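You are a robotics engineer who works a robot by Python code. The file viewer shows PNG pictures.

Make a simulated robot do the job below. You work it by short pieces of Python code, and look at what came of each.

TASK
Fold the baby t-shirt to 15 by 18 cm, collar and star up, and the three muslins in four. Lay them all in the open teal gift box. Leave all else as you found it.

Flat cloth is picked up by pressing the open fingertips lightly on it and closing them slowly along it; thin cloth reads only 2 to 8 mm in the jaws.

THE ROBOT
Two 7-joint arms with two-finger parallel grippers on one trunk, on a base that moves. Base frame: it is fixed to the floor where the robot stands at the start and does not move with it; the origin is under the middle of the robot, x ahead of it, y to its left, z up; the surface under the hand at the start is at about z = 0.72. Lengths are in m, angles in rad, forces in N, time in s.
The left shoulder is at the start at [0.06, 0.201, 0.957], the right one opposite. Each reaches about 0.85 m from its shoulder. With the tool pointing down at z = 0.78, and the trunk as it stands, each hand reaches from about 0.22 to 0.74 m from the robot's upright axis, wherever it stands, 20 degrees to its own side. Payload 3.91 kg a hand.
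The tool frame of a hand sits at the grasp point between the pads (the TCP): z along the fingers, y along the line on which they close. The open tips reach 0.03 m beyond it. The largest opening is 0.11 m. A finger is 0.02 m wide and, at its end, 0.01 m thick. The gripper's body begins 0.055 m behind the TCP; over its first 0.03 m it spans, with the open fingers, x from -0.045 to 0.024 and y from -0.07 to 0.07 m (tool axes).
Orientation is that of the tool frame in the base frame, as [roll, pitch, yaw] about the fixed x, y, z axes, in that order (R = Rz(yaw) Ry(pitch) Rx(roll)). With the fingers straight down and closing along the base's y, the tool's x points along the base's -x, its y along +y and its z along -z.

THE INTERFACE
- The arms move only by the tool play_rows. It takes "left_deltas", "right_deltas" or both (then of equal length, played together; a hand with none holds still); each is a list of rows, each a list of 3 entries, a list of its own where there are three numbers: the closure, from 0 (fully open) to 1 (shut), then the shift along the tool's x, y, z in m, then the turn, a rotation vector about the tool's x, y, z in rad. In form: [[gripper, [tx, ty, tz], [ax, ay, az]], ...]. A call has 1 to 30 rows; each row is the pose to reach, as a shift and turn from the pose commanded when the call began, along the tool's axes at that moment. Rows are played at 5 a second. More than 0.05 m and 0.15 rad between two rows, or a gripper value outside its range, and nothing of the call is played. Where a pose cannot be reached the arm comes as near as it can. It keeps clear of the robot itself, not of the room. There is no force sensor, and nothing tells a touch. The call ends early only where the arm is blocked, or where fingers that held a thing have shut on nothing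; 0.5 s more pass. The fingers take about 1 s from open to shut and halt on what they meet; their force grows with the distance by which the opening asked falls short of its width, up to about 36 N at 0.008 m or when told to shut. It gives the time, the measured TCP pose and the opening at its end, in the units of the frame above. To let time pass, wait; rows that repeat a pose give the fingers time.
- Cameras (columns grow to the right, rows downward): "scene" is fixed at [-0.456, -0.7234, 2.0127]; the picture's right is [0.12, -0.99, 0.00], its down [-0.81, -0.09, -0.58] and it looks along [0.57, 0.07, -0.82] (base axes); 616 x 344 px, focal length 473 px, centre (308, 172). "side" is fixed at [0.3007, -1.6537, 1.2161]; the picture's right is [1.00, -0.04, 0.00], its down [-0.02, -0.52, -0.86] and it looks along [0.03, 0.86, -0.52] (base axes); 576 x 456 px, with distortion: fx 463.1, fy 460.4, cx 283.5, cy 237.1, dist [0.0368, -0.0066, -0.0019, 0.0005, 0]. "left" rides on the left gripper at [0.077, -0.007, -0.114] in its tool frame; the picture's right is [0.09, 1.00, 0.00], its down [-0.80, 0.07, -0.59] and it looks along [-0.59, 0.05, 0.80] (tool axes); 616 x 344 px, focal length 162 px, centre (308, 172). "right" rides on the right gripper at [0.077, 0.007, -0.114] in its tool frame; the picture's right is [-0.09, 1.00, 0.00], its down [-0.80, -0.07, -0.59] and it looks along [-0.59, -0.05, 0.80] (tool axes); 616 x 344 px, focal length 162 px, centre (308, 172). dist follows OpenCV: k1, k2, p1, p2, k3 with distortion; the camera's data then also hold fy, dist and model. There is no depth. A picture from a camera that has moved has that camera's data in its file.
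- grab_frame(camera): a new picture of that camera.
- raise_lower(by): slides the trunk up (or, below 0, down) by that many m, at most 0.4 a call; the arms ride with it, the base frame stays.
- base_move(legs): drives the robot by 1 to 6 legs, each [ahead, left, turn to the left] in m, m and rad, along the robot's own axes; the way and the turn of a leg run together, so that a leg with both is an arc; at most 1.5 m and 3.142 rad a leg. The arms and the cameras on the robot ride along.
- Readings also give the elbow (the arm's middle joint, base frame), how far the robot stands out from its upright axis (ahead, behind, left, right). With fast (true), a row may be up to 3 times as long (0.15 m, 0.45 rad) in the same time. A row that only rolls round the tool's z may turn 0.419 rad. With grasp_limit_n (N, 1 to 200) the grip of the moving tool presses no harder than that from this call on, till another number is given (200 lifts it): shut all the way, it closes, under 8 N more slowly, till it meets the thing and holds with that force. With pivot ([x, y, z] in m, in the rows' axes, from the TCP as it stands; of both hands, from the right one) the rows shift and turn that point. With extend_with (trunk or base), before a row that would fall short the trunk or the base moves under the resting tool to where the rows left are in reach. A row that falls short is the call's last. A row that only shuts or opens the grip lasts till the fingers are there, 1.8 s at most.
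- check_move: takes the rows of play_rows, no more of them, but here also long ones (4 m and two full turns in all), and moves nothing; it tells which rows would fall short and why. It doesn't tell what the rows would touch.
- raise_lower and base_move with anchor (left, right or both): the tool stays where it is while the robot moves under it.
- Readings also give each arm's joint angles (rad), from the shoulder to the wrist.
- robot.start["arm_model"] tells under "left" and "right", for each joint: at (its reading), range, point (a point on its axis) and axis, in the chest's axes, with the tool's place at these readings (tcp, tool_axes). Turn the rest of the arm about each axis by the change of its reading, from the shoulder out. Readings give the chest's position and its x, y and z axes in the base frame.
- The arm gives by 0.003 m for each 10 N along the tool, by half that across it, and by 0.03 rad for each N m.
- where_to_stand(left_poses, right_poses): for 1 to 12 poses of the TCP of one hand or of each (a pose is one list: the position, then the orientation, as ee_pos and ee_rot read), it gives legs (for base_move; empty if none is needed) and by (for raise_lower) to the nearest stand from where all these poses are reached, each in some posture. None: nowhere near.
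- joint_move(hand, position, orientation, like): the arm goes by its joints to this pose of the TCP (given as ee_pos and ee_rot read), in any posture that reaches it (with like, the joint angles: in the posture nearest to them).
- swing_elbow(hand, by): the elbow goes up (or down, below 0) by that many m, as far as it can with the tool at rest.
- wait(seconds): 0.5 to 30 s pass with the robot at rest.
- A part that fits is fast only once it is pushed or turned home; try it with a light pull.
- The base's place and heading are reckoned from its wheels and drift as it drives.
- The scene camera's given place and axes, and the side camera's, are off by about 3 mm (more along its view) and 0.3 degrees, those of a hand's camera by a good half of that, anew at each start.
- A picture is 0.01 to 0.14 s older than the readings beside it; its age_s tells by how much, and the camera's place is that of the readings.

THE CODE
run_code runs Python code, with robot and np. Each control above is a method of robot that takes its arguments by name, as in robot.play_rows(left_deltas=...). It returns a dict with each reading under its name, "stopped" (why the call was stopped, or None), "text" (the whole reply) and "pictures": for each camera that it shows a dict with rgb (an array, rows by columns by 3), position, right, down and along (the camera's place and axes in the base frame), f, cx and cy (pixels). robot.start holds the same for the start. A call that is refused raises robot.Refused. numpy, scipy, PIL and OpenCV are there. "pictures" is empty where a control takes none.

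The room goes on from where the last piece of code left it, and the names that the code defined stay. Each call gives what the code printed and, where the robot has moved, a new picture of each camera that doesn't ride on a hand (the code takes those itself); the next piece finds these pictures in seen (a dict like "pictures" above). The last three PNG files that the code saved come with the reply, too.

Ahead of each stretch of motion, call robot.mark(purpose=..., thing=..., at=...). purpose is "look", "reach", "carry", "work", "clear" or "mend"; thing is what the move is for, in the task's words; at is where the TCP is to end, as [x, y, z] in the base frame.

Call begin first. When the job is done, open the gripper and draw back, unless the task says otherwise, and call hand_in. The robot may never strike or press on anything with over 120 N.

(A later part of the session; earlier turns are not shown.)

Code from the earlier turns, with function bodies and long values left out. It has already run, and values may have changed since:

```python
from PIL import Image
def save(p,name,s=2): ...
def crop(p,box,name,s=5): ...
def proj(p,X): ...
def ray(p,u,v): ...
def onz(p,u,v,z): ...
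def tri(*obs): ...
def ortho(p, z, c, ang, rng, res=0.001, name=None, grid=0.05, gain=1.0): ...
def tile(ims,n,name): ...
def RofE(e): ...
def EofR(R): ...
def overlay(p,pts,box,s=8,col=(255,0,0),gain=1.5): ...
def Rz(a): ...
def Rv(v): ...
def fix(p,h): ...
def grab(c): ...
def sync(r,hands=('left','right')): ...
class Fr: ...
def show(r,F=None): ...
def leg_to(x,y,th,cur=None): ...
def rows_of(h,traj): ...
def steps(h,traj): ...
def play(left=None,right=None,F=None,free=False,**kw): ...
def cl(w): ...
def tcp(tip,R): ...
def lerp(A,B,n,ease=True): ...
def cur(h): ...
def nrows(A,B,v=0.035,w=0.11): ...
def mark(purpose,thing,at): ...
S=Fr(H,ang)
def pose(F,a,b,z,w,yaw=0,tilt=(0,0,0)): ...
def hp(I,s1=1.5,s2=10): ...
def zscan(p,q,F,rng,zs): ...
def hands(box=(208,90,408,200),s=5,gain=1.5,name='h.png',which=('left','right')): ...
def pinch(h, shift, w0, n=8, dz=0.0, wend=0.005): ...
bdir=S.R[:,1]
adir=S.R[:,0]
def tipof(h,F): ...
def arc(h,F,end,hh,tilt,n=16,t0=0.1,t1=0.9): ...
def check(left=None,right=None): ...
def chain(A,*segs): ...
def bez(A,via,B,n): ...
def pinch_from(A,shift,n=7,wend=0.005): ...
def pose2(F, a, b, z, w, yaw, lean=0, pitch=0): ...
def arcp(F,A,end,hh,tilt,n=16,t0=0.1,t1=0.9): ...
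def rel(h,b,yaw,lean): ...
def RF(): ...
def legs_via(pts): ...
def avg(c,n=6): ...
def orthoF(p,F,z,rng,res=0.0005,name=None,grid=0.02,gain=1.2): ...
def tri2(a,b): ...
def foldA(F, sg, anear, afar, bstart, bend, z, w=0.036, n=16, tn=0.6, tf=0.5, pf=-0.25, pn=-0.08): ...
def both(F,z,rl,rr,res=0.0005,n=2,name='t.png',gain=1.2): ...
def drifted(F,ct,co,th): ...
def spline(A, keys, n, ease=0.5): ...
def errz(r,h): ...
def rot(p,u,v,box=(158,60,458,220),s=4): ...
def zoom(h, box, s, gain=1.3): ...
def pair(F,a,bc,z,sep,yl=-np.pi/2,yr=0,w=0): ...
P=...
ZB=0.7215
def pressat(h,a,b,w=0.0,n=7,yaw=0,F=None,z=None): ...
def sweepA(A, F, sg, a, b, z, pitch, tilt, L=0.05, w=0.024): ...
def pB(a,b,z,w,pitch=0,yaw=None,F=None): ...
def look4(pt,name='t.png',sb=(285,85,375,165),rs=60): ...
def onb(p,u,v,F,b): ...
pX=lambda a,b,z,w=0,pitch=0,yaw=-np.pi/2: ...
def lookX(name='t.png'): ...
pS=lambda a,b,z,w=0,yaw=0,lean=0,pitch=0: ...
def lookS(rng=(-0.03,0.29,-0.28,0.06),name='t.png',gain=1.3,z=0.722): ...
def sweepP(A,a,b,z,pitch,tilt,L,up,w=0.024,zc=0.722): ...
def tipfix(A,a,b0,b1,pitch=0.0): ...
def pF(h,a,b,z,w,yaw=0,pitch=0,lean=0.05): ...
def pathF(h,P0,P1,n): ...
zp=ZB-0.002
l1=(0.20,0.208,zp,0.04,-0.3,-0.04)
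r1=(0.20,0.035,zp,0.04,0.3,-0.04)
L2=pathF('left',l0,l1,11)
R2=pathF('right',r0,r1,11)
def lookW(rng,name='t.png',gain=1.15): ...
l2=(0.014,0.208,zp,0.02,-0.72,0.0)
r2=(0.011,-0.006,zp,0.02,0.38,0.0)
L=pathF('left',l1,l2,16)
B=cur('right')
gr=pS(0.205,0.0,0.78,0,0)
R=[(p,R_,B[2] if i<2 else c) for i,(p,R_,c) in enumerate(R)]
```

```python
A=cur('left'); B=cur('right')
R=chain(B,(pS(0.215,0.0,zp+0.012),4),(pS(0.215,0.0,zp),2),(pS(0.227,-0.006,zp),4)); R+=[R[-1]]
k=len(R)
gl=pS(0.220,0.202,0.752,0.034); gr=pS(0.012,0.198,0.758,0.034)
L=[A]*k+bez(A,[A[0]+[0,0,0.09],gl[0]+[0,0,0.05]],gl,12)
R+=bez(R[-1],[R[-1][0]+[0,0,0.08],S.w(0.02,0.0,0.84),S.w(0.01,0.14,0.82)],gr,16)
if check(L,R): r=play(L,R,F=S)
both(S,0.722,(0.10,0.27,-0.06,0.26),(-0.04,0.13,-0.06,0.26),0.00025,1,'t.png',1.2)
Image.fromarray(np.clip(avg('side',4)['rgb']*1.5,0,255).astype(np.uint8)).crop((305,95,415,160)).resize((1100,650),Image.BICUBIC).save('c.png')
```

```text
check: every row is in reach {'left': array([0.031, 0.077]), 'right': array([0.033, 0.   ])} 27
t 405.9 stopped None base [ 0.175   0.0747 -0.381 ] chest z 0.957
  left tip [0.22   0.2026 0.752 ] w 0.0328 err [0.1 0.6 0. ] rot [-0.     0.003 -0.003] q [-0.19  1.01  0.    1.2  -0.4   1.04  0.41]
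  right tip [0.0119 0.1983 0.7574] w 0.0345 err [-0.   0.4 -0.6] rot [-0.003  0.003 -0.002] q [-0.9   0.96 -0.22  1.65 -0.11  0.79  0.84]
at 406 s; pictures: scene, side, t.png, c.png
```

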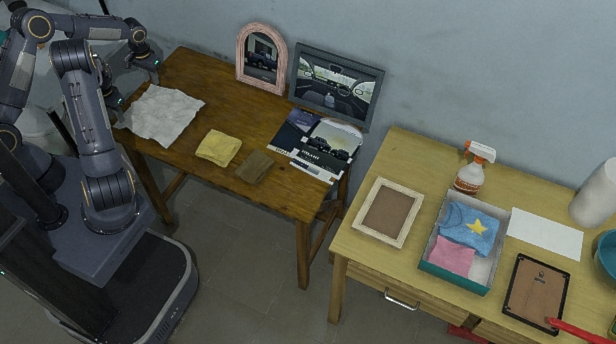

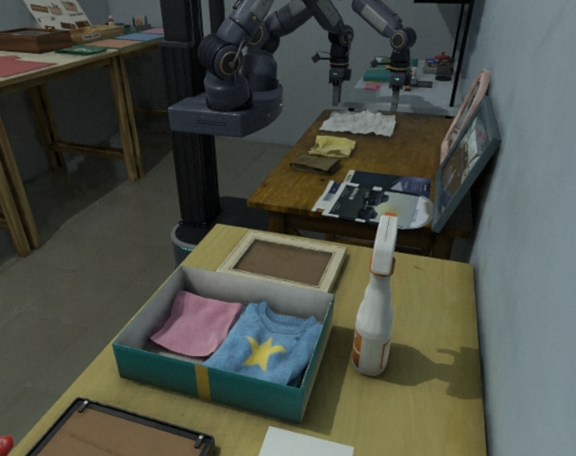

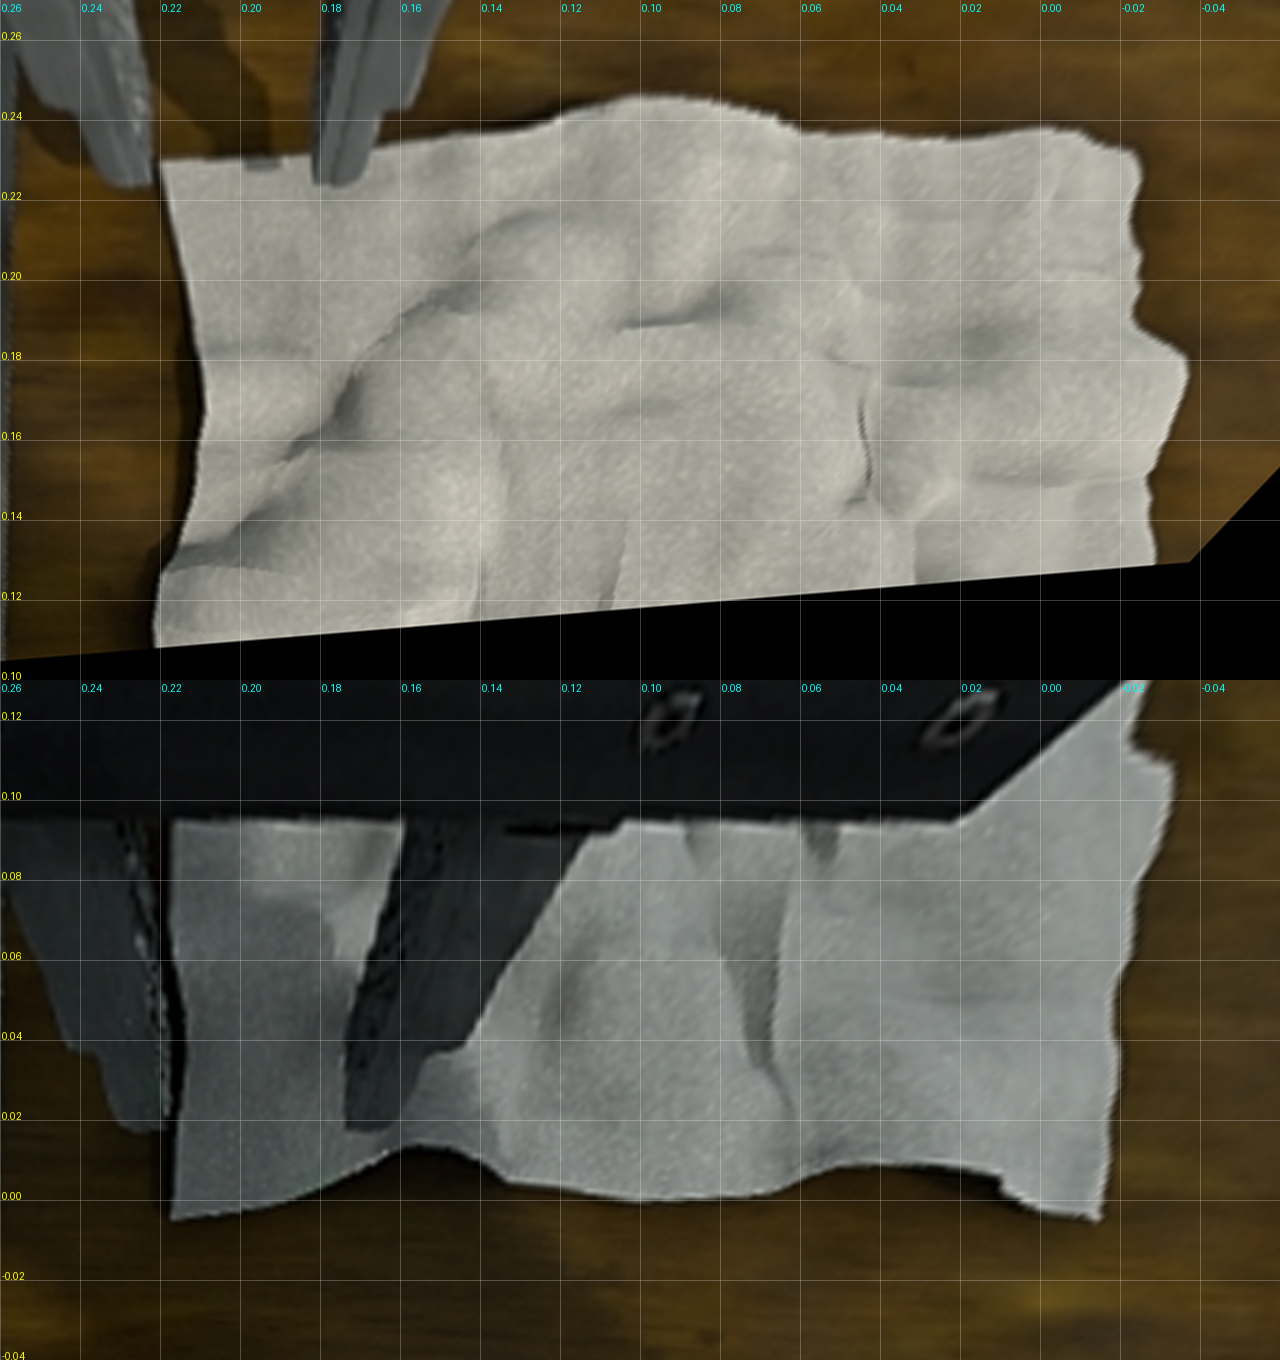

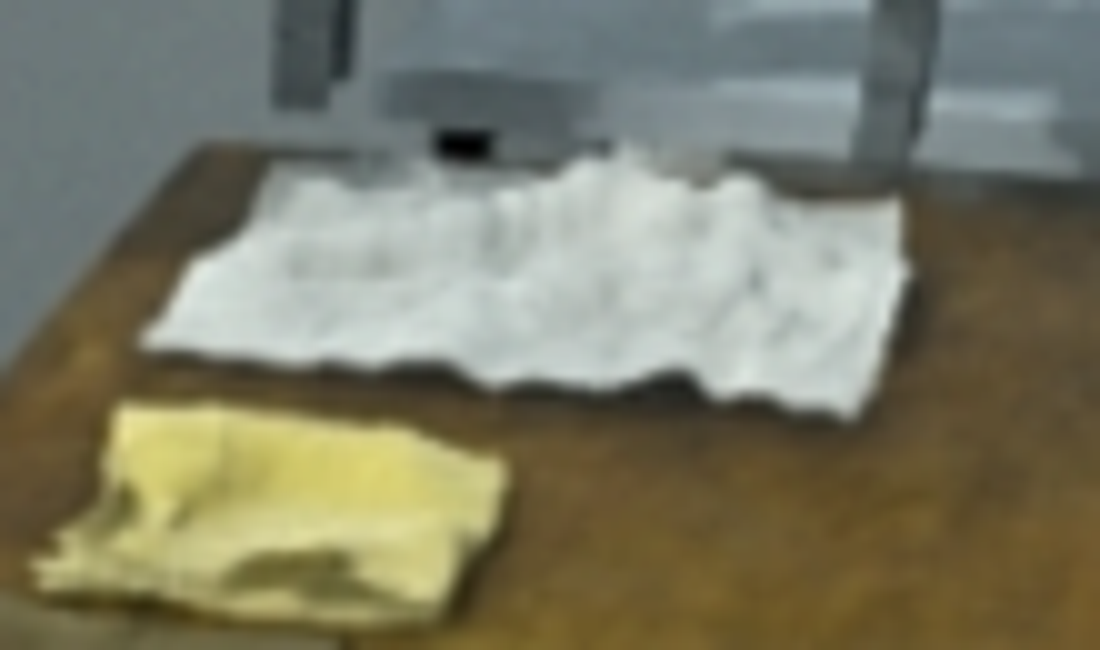

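```python
mark('reach','white muslin',S.w(0.217,0.19,0.75))
zq=ZB-0.0022
gL=pS(0.217,0.194,zq,0.034); gR=pS(0.014,0.193,zq,0.034)
L=bez(cur('left'),[gL[0]+[0,0,0.02]],gL,5)+pinch_from(gL,-bdir*0.3,8)
R=bez(cur('right'),[gR[0]+[0,0,0.02]],gR,5)+pinch_from(gR,-bdir*0.3,8)
if check(L,R): r=play(L,R,F=S)
both(S,0.722,(0.10,0.27,-0.06,0.26),(-0.04,0.13,-0.06,0.26),0.0003,1,'t.png',1.2)
```

```text
check: every row is in reach {'left': array([0.009, 0.   ]), 'right': array([0.01, 0.  ])} 14
t 411.3 stopped None base [ 0.1749  0.0747 -0.381 ] chest z 0.957
  left tip [0.2173 0.191  0.7213] w 0.002 err [0.3 1.5 2. ] rot [-0.006  0.002 -0.002] q [-0.19  1.06 -0.01  1.21 -0.4   0.98  0.43]
  right tip [0.0143 0.1899 0.7215] w 0.002 err [0.4 1.2 2.2] rot [ 0.003  0.003 -0.003] q [-0.87  1.03 -0.22  1.67 -0.11  0.69  0.83]
at 411 s; pictures: scene, side, t.png
```

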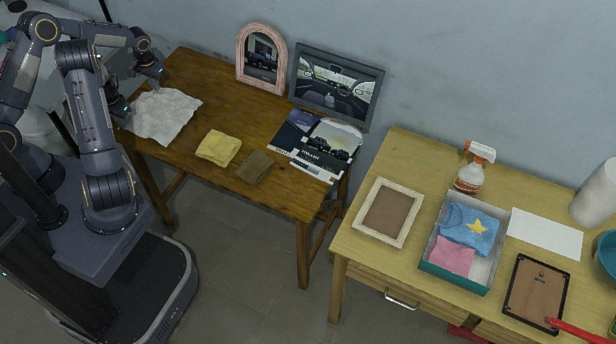

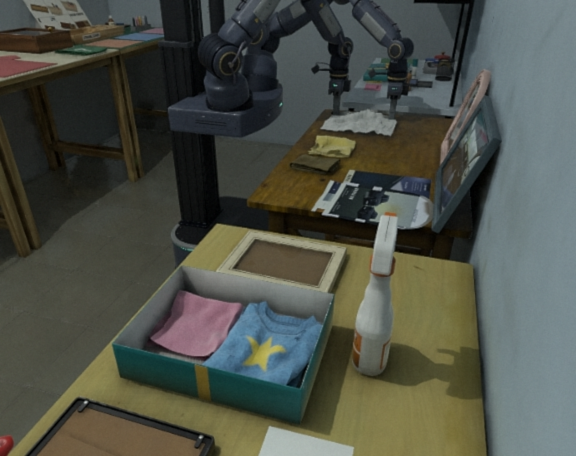

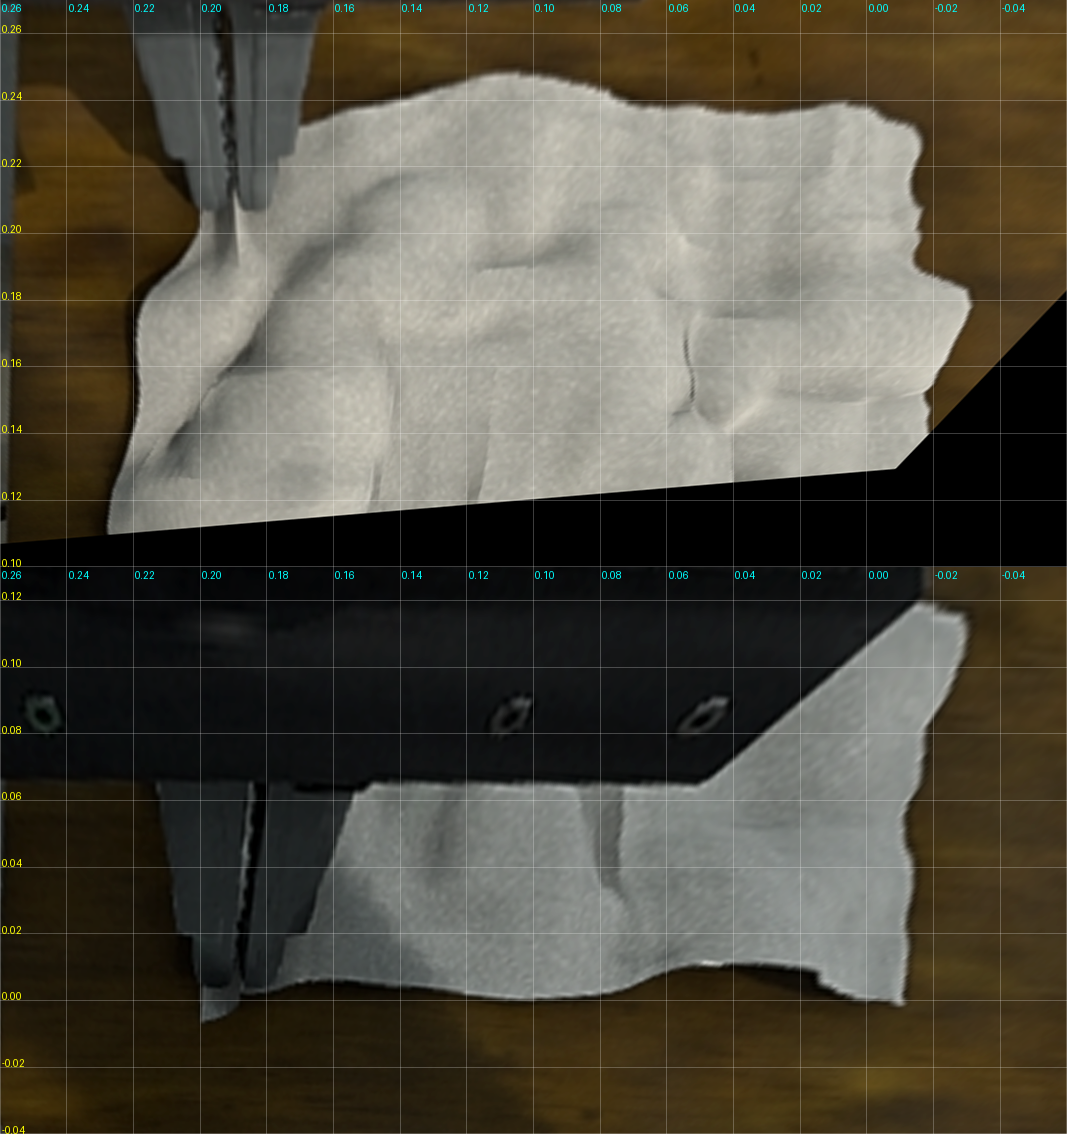

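```python
al=arcp(S,cur('left'),(0.2205,0.023,0.739),0.075,(0.45,-0.25,0),18); ar=arcp(S,cur('right'),(0.0145,0.026,0.739),0.072,(0.55,-0.05,0),18)
if check(al,ar):
    mark('work','white muslin',al[-1][0])
    r=play(al,ar,S)
    both(S,0.722,(0.10,0.27,-0.07,0.17),(-0.04,0.13,-0.07,0.17),0.0003,2,'t.png',1.2)
    Image.fromarray(np.clip(avg('side',4)['rgb']*1.5,0,255).astype(np.uint8)).crop((305,95,415,160)).resize((1100,650),Image.BICUBIC).save('c.png')
```

```text
check: every row is in reach {'left': array([0.018, 0.044]), 'right': array([0.017, 0.047])} 18
t 416.1 stopped None base [ 0.175   0.0747 -0.381 ] chest z 0.957
  left tip [0.2207 0.0236 0.7389] w 0.002 err [ 0.4  0.6 -0.1] rot [0.001 0.004 0.002] q [-0.71  1.45 -0.21  0.76 -0.6   1.3   0.88]
  right tip [0.0151 0.0267 0.7392] w 0.002 err [0.6 0.9 0.3] rot [-0.005  0.003 -0.001] q [ 0.18  0.65  0.23  2.14  0.18  0.32 -0.18]
at 416 s; pictures: scene, side, t.png, c.png
```

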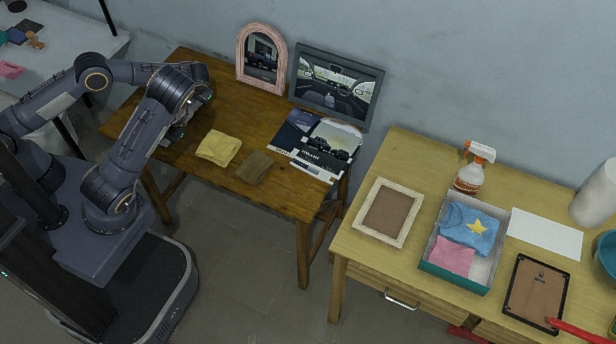

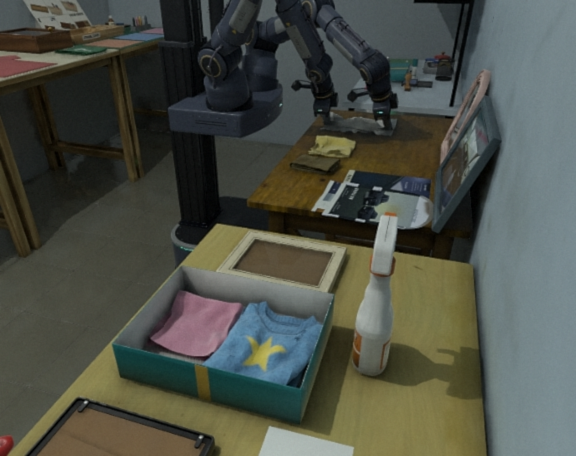

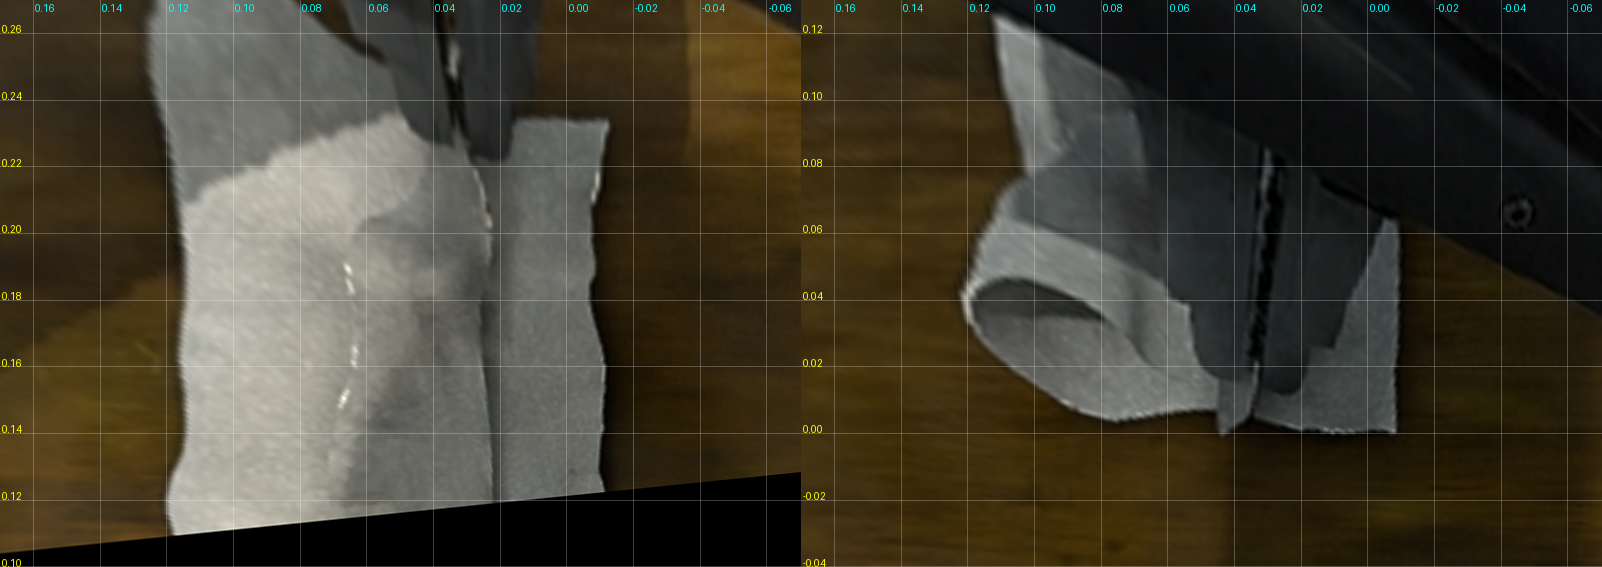

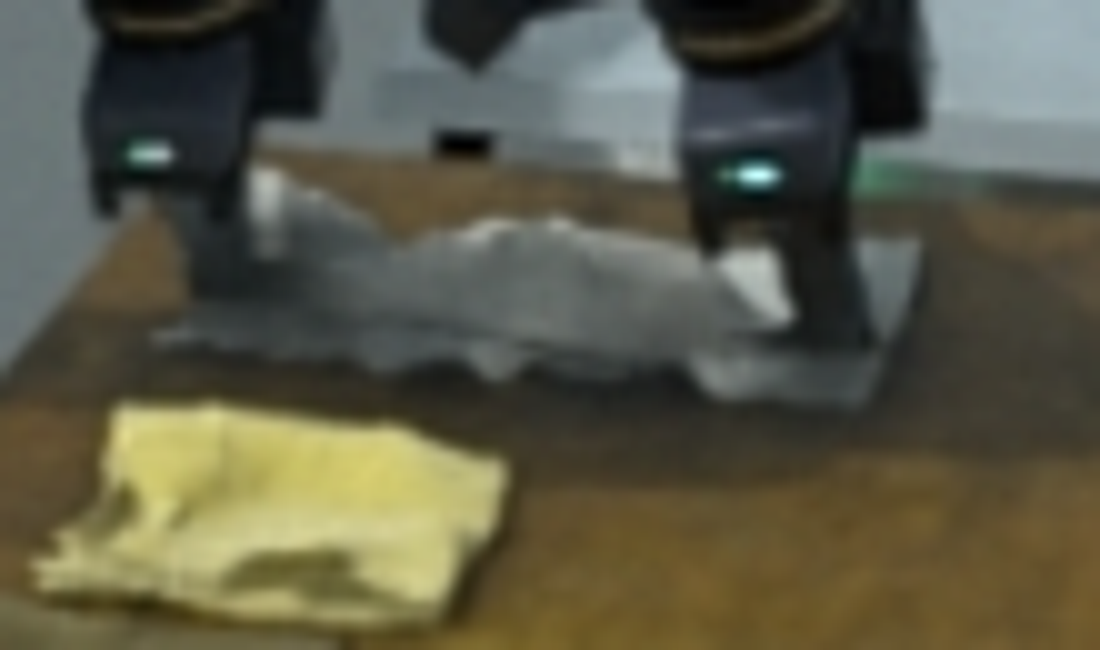

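```python
tl=sweepP(cur('left'),0.2205,0.023,0.7285,-0.25,0.45,0.036,pS(0.205,0.03,0.775,0.03,0,0,-0.1))
tr=sweepP(cur('right'),0.0125,0.026,0.7275,-0.05,0.55,0.036,pS(0.02,0.03,0.785,0.03))
tl=tl[:13]+[tl[12]]+tl[13:]; tr=tr[:13]+[tr[12]]+tr[13:]
if check(tl,tr):
    mark('work','white muslin',tl[11][0])
    r=play(tl,tr,S)
    both(S,0.724,(0.07,0.27,-0.07,0.17),(-0.04,0.16,-0.07,0.17),0.0003,2,'t.png',1.2)
    Image.fromarray(np.clip(avg('side',4)['rgb']*1.5,0,255).astype(np.uint8)).crop((305,95,415,160)).resize((1100,650),Image.BICUBIC).save('c.png')
```

```text
check: every row is in reach {'left': array([0.015, 0.079]), 'right': array([0.016, 0.096])} 20
t 421.5 stopped None base [ 0.175   0.0747 -0.381 ] chest z 0.957
  left tip [0.2052 0.0311 0.7751] w 0.0295 err [0.3 1.2 0.1] rot [-0.005  0.003 -0.001] q [-0.48  1.13  0.03  1.07 -0.44  1.06  0.73]
  right tip [0.0197 0.031  0.7852] w 0.031 err [-0.4  1.2  0.2] rot [-0.006 -0.001  0.002] q [-0.8   0.66 -0.47  1.97 -0.07  0.7   0.46]
at 422 s; pictures: scene, side, t.png, c.png
```

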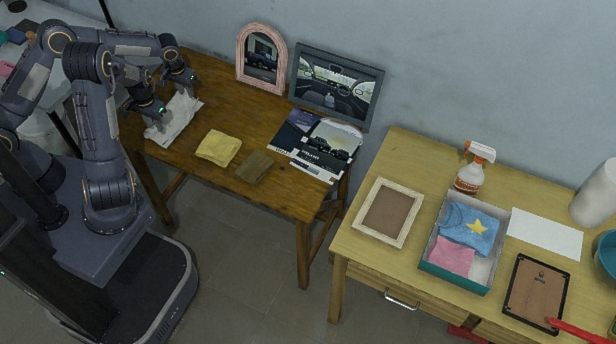

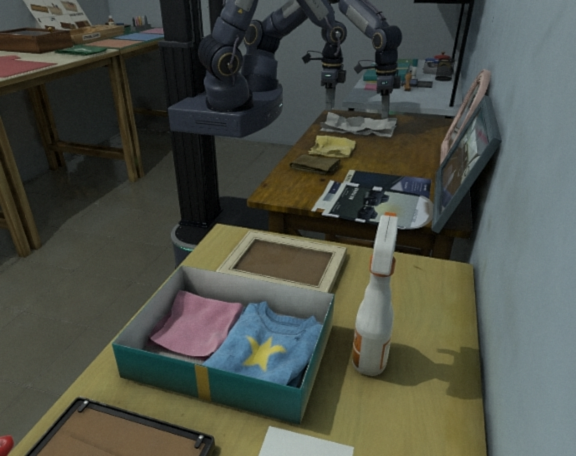

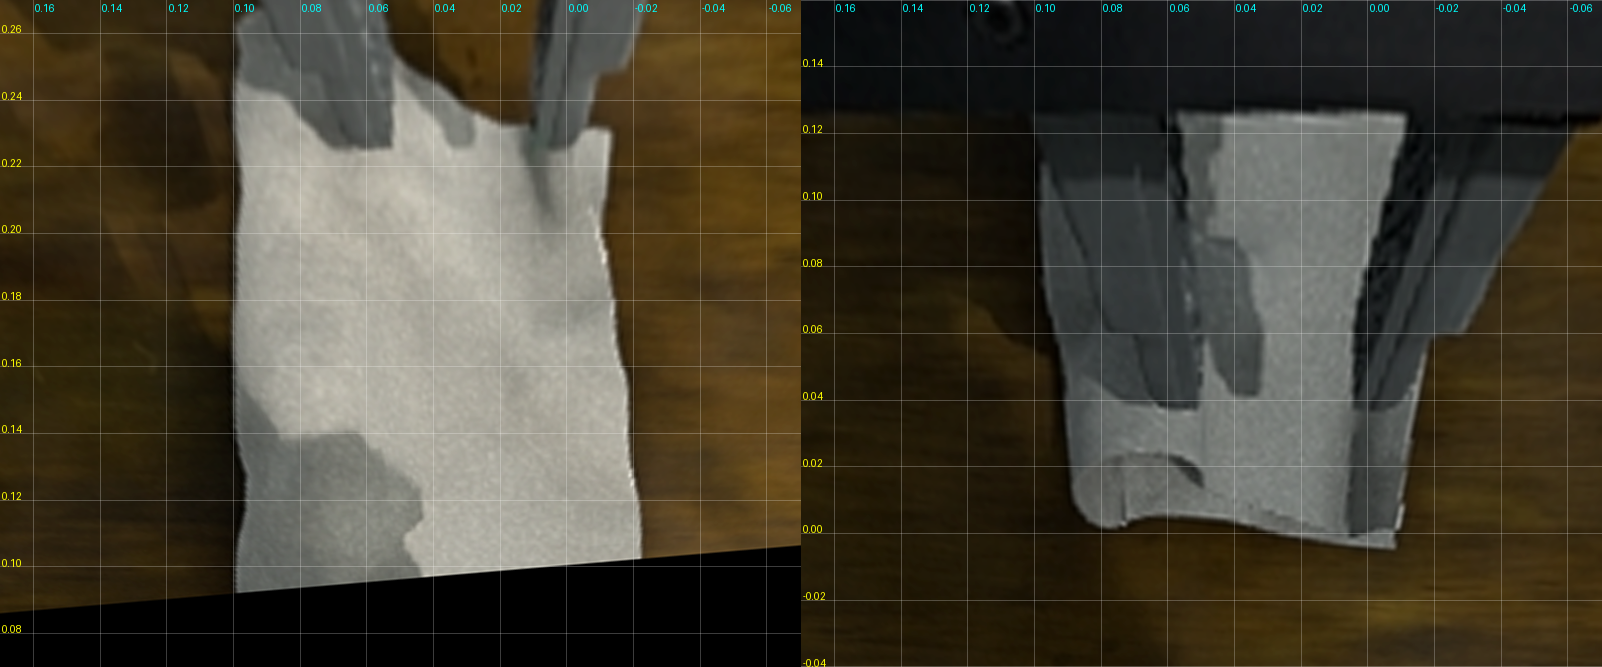

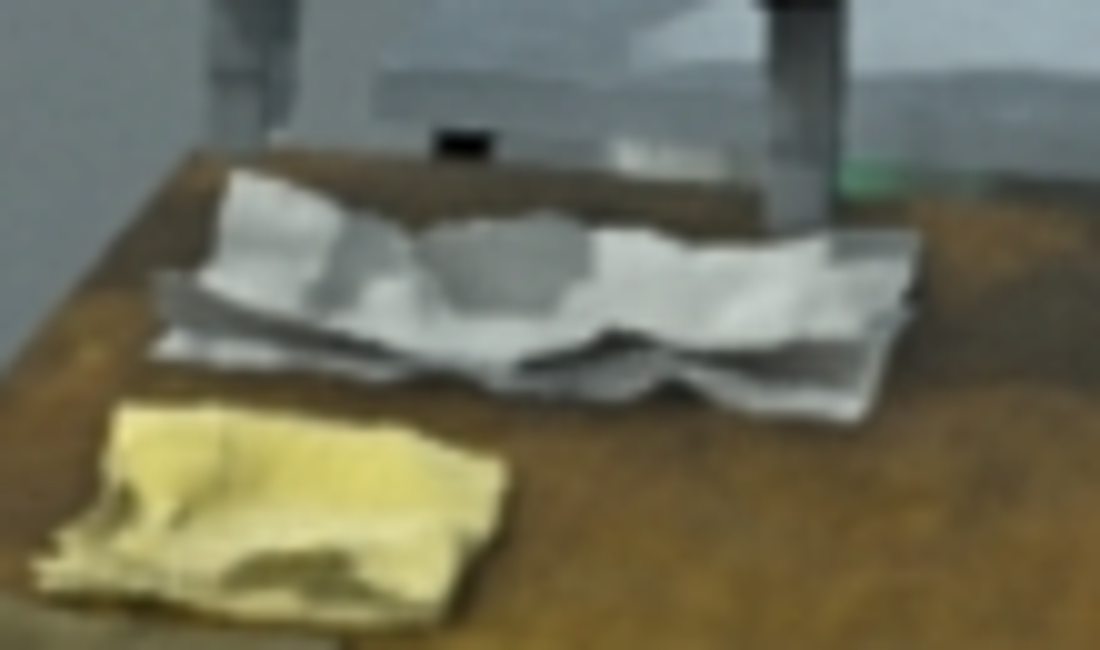

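```python
def iron(A,a,bp,W,n=8):
    zc=0.7200
    T=chain(A,(pS(a,0.036,0.75,0),4),(pS(a,0.032,0.7275,0),2),(pS(a,bp+0.005,0.726,0),3),(pS(a,bp+0.005,zc,0),2)); T+=[T[-1]]*2
    ws=list(np.linspace(0,W,n+1))+[W]
    for i in range(1,len(ws)):
        p,R,_=pF('left',a,bp,zc+0.0004,ws[i-1],0,0,min(0.075,0.04*i)); T.append((p,R,cl(ws[i])))
    T+=lerp(T[-1],pF('left',a,bp,zc-0.0005,W,0,0,0.0),2); T+=[T[-1]]*2
    return T
tl=iron(cur('left'),0.219,0.0,0.083); tr=iron(cur('right'),0.014,0.003,0.085)
g=pB(0.222,0.04,0.765,0.044,0.018,-np.pi/2)
T=bez(tl[-1],[tl[-1][0]+[0,0,0.09]],g,15); T=[(p,R_,tl[-1][2] if i<3 else c) for i,(p,R_,c) in enumerate(T)]; k=len(tl); tl+=T
T=bez(tr[-1],[tr[-1][0]+[0,0,0.11]],pS(0.0,-0.16,0.87,0.038),12); T=[(p,R_,tr[-1][2] if i<3 else c) for i,(p,R_,c) in enumerate(T)]; tr+=T
if check(tl,tr):
    mark('work','white muslin',tl[k-1][0])
    r=play(tl[:k],tr[:k],S)
    both(S,0.724,(0.10,0.27,-0.07,0.17),(-0.04,0.13,-0.07,0.17),0.0003,2,'c1.png',1.2)
    mark('reach','white muslin',g[0])
    r=play(tl[k:],tr[k:],S)
    both(S,0.724,(-0.04,0.26,-0.07,0.15),(-0.04,0.26,-0.07,0.15),0.0003,2,'t.png',1.2)
    Image.fromarray(np.clip(avg('side',4)['rgb']*1.5,0,255).astype(np.uint8)).crop((305,95,415,160)).resize((1100,650),Image.BICUBIC).save('c.png')
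```

```text
check: every row is in reach {'left': array([0.011, 0.134]), 'right': array([0.032, 0.04 ])} 41
t 426.9 stopped None base [ 0.1749  0.0748 -0.381 ] chest z 0.956
  left tip [0.2199 0.0473 0.7218] w 0.0833 err [0.8 0.9 2.3] rot [-0.006  0.     0.002] q [-0.4   1.28  0.04  0.92 -0.4   1.12  0.62]
  right tip [0.0146 0.0511 0.7219] w 0.0853 err [0.6 0.7 2.4] rot [-0.001  0.001  0.002] q [-0.77  0.84 -0.43  1.98 -0.    0.52  0.45]
t 430.8 stopped None base [ 0.175   0.0747 -0.381 ] chest z 0.957
  left tip [0.2223 0.0403 0.7653] w 0.043 err [0.3 0.3 0.3] rot [ 0.001  0.001 -0.   ] q [-0.32  1.27  0.33  0.83 -0.65  1.31 -0.86]
  right tip [ 3.000e-04 -1.592e-01  8.703e-01] w 0.037 err [0.3 0.7 0.3] rot [ 0.001 -0.001  0.002] q [-0.62  0.18 -0.68  2.02 -0.28  0.97  0.1 ]
at 431 s; pictures: scene, side, c1.png, t.png, c.png
```

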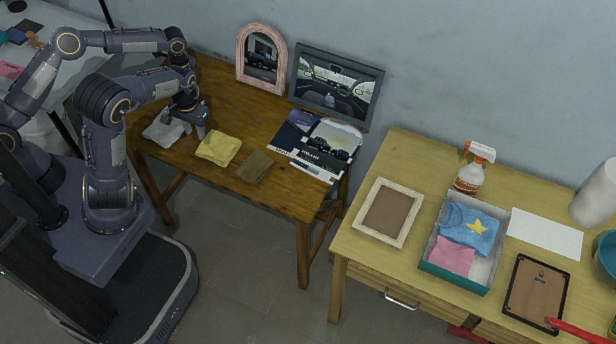

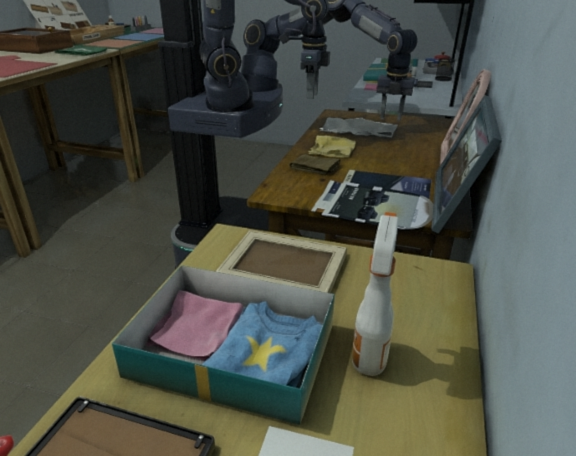

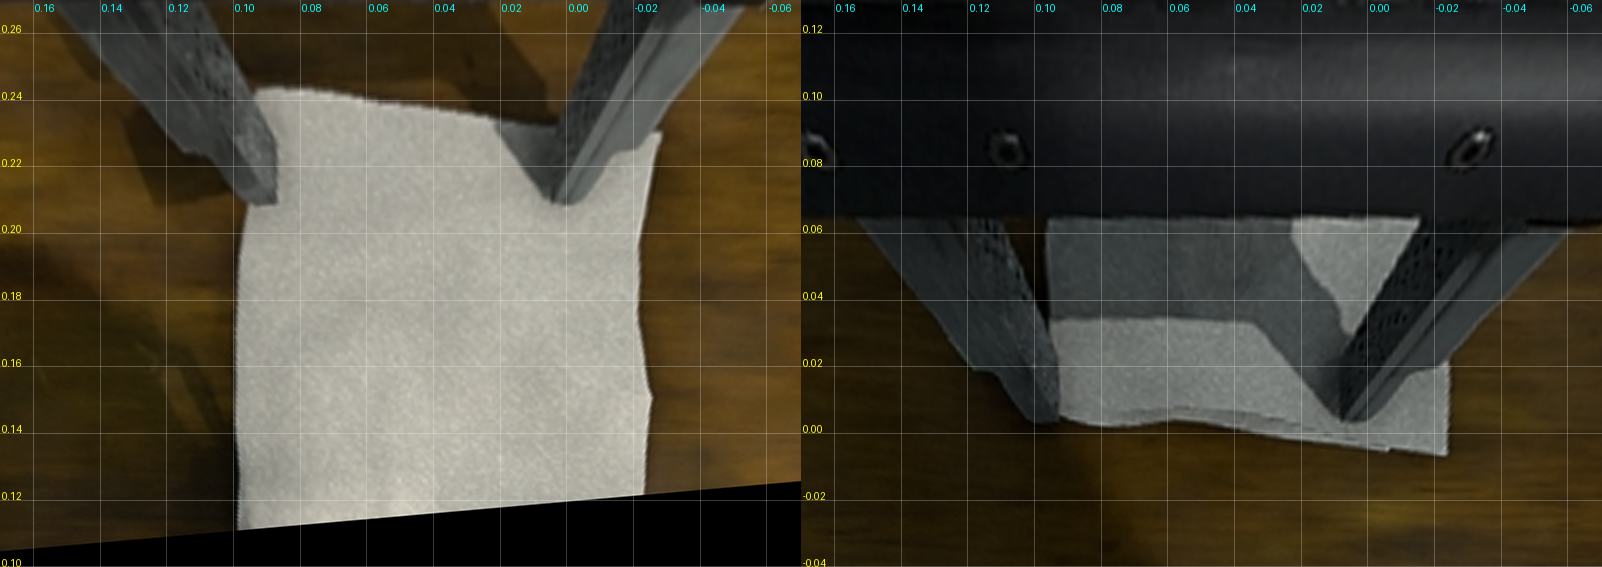

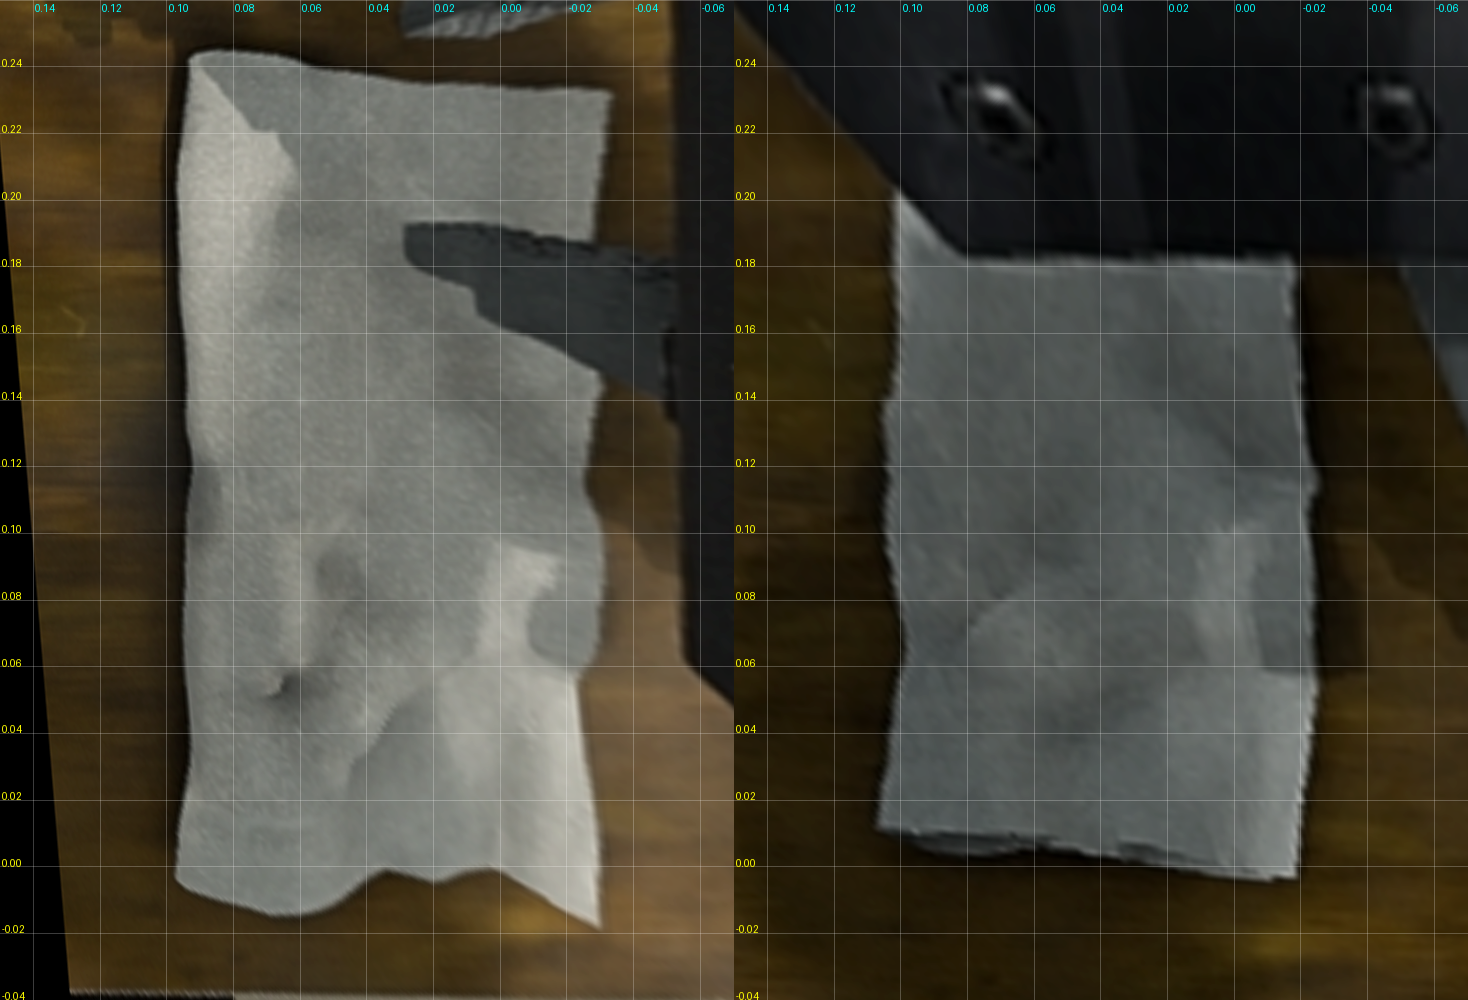

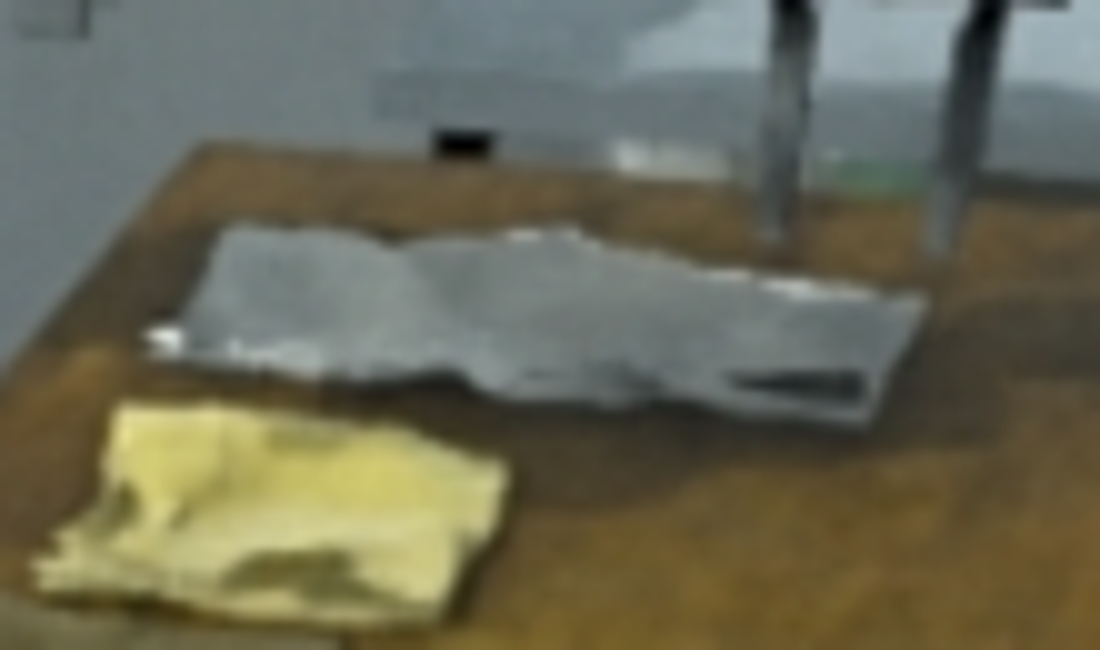

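```python
mark('reach','white muslin',S.w(0.201,0.029,0.75))
g=pB(0.220,0.029,0.7192,0.044,0.018,-np.pi/2)
tl=bez(cur('left'),[g[0]+[0,0,0.025]],g,5)+[g]+pinch_from(g,-adir*0.95,10)
if check(tl):
    r=play(tl,None,S)
    both(S,0.724,(-0.04,0.26,-0.07,0.15),(-0.04,0.26,-0.07,0.15),0.0003,2,'t.png',1.2)
    Image.fromarray(np.clip(avg('side',4)['rgb']*1.5,0,255).astype(np.uint8)).crop((305,95,415,160)).resize((1100,650),Image.BICUBIC).save('c.png')
```

```text
check: every row is in reach {'left': array([0.012, 0.   ])} 17
t 434.4 stopped None base [ 0.175   0.0747 -0.381 ] chest z 0.957
  left tip [0.2027 0.029  0.7214] w 0.0035 err [ 1.  -0.   2.2] rot [-0.002 -0.005  0.002] q [-0.32  1.3   0.31  0.94 -0.66  1.18 -0.79]
  right tip [ 3.000e-04 -1.592e-01  8.702e-01] w 0.037 err [0.3 0.7 0.2] rot [ 0.001 -0.001  0.002] q [-0.61  0.18 -0.68  2.02 -0.28  0.97  0.1 ]
at 434 s; pictures: scene, side, t.png, c.png
```

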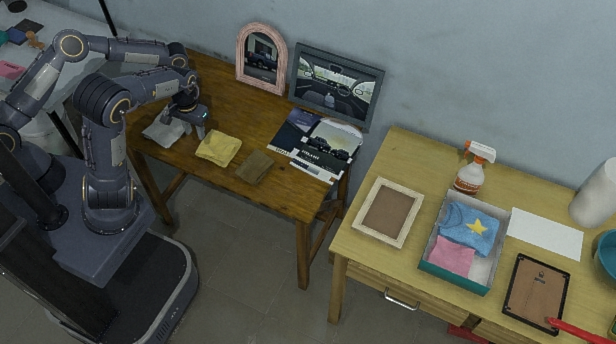

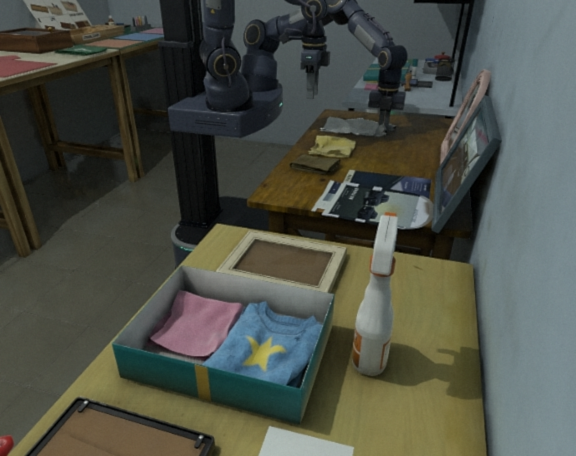

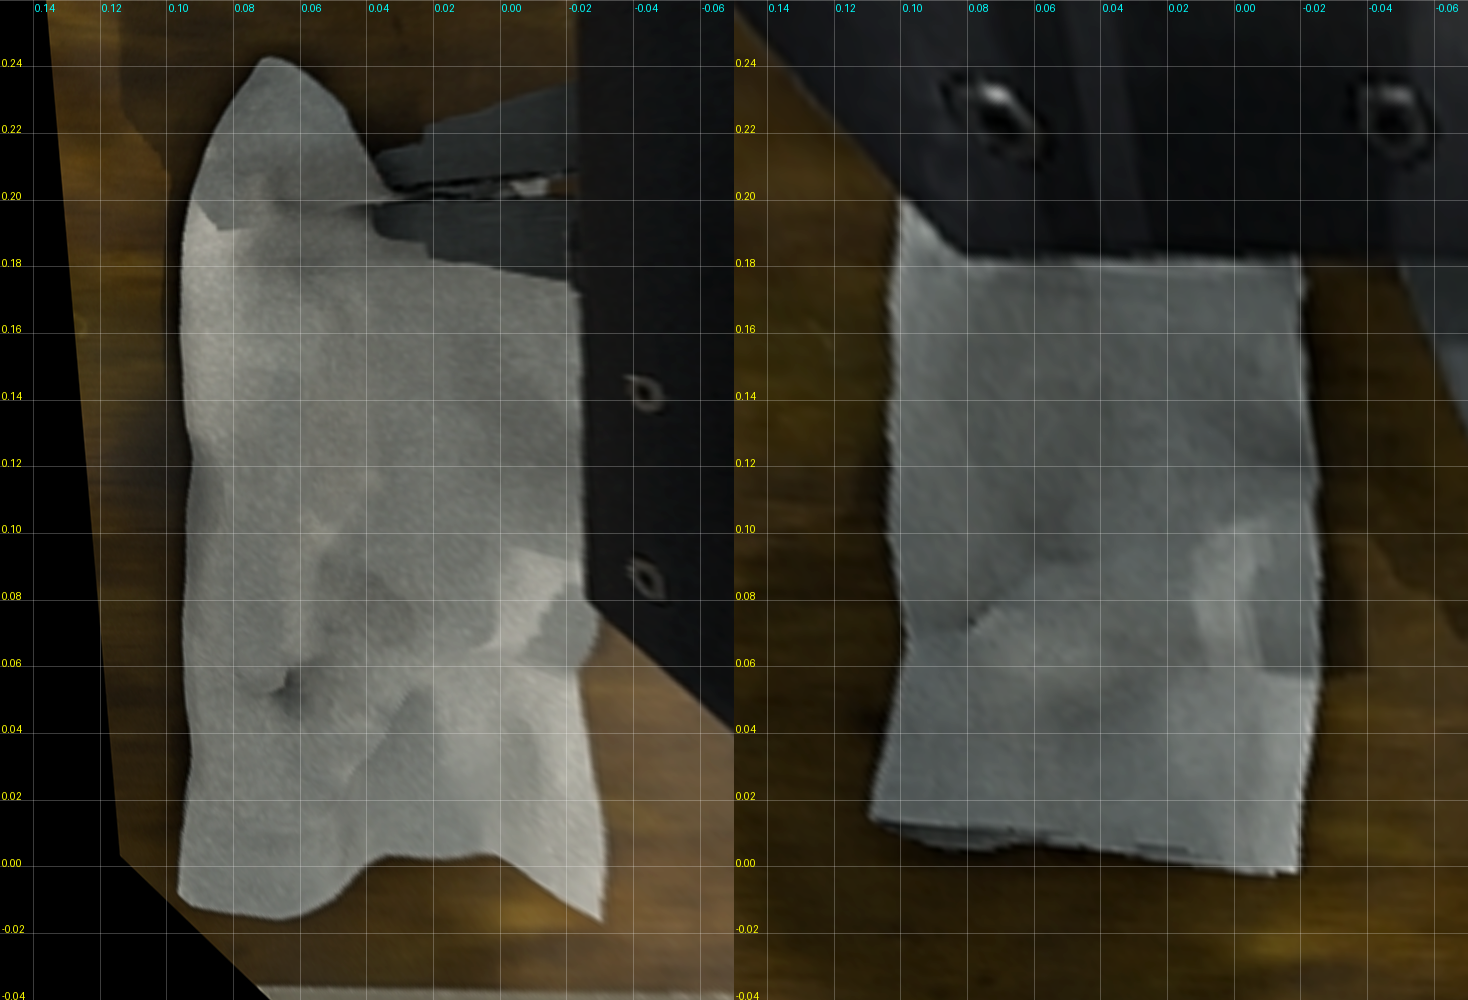

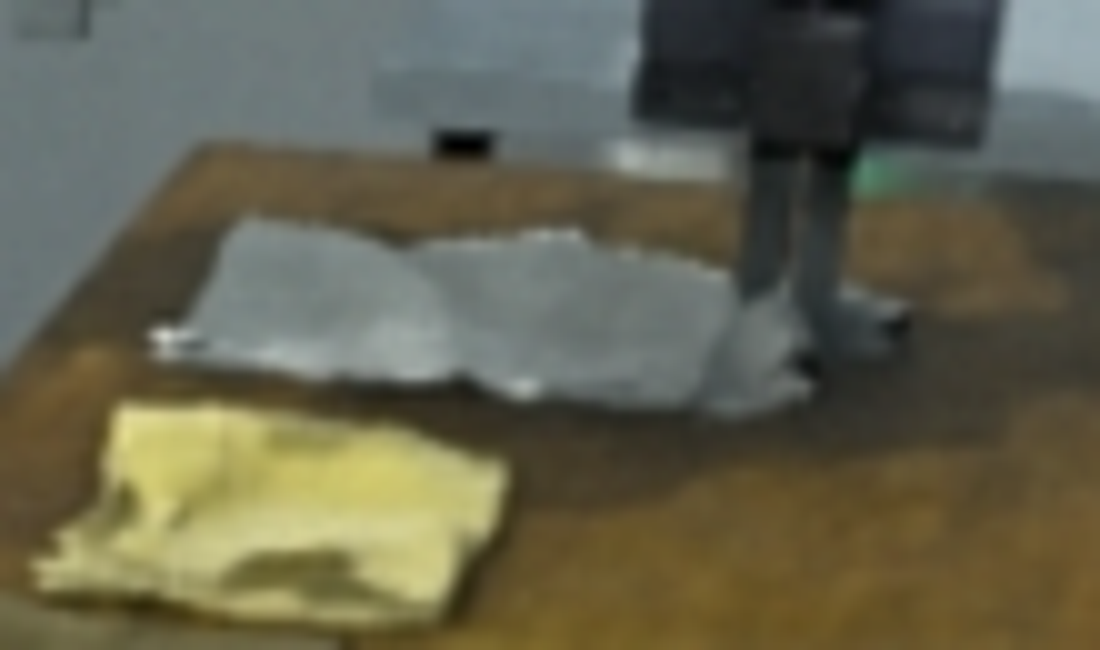

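```python
al=arcp(S,cur('left'),(0.040,0.030,0.741),0.066,np.array([0,-0.55,0]),16)
if check(al):
    mark('work','white muslin',al[-1][0])
    r=play(al,None,S)
    both(S,0.724,(-0.05,0.17,-0.07,0.15),(-0.05,0.17,-0.07,0.15),0.0003,2,'t.png',1.2)
    Image.fromarray(np.clip(avg('side',4)['rgb']*1.5,0,255).astype(np.uint8)).crop((295,95,385,160)).resize((990,715),Image.BICUBIC).save('c.png')
```

```text
check: every row is in reach {'left': array([0.019, 0.053])} 16
t 438.0 stopped None base [ 0.175   0.0747 -0.381 ] chest z 0.957
  left tip [0.0401 0.0304 0.7412] w 0.0025 err [0.1 0.4 0.1] rot [-0.002  0.    -0.   ] q [-0.92  0.94 -0.12  2.   -1.44  0.53  0.57]
  right tip [ 2.000e-04 -1.594e-01  8.702e-01] w 0.037 err [0.2 0.6 0.2] rot [ 0.001 -0.001  0.002] q [-0.61  0.19 -0.68  2.02 -0.28  0.97  0.09]
at 438 s; pictures: scene, side, t.png, c.png
```

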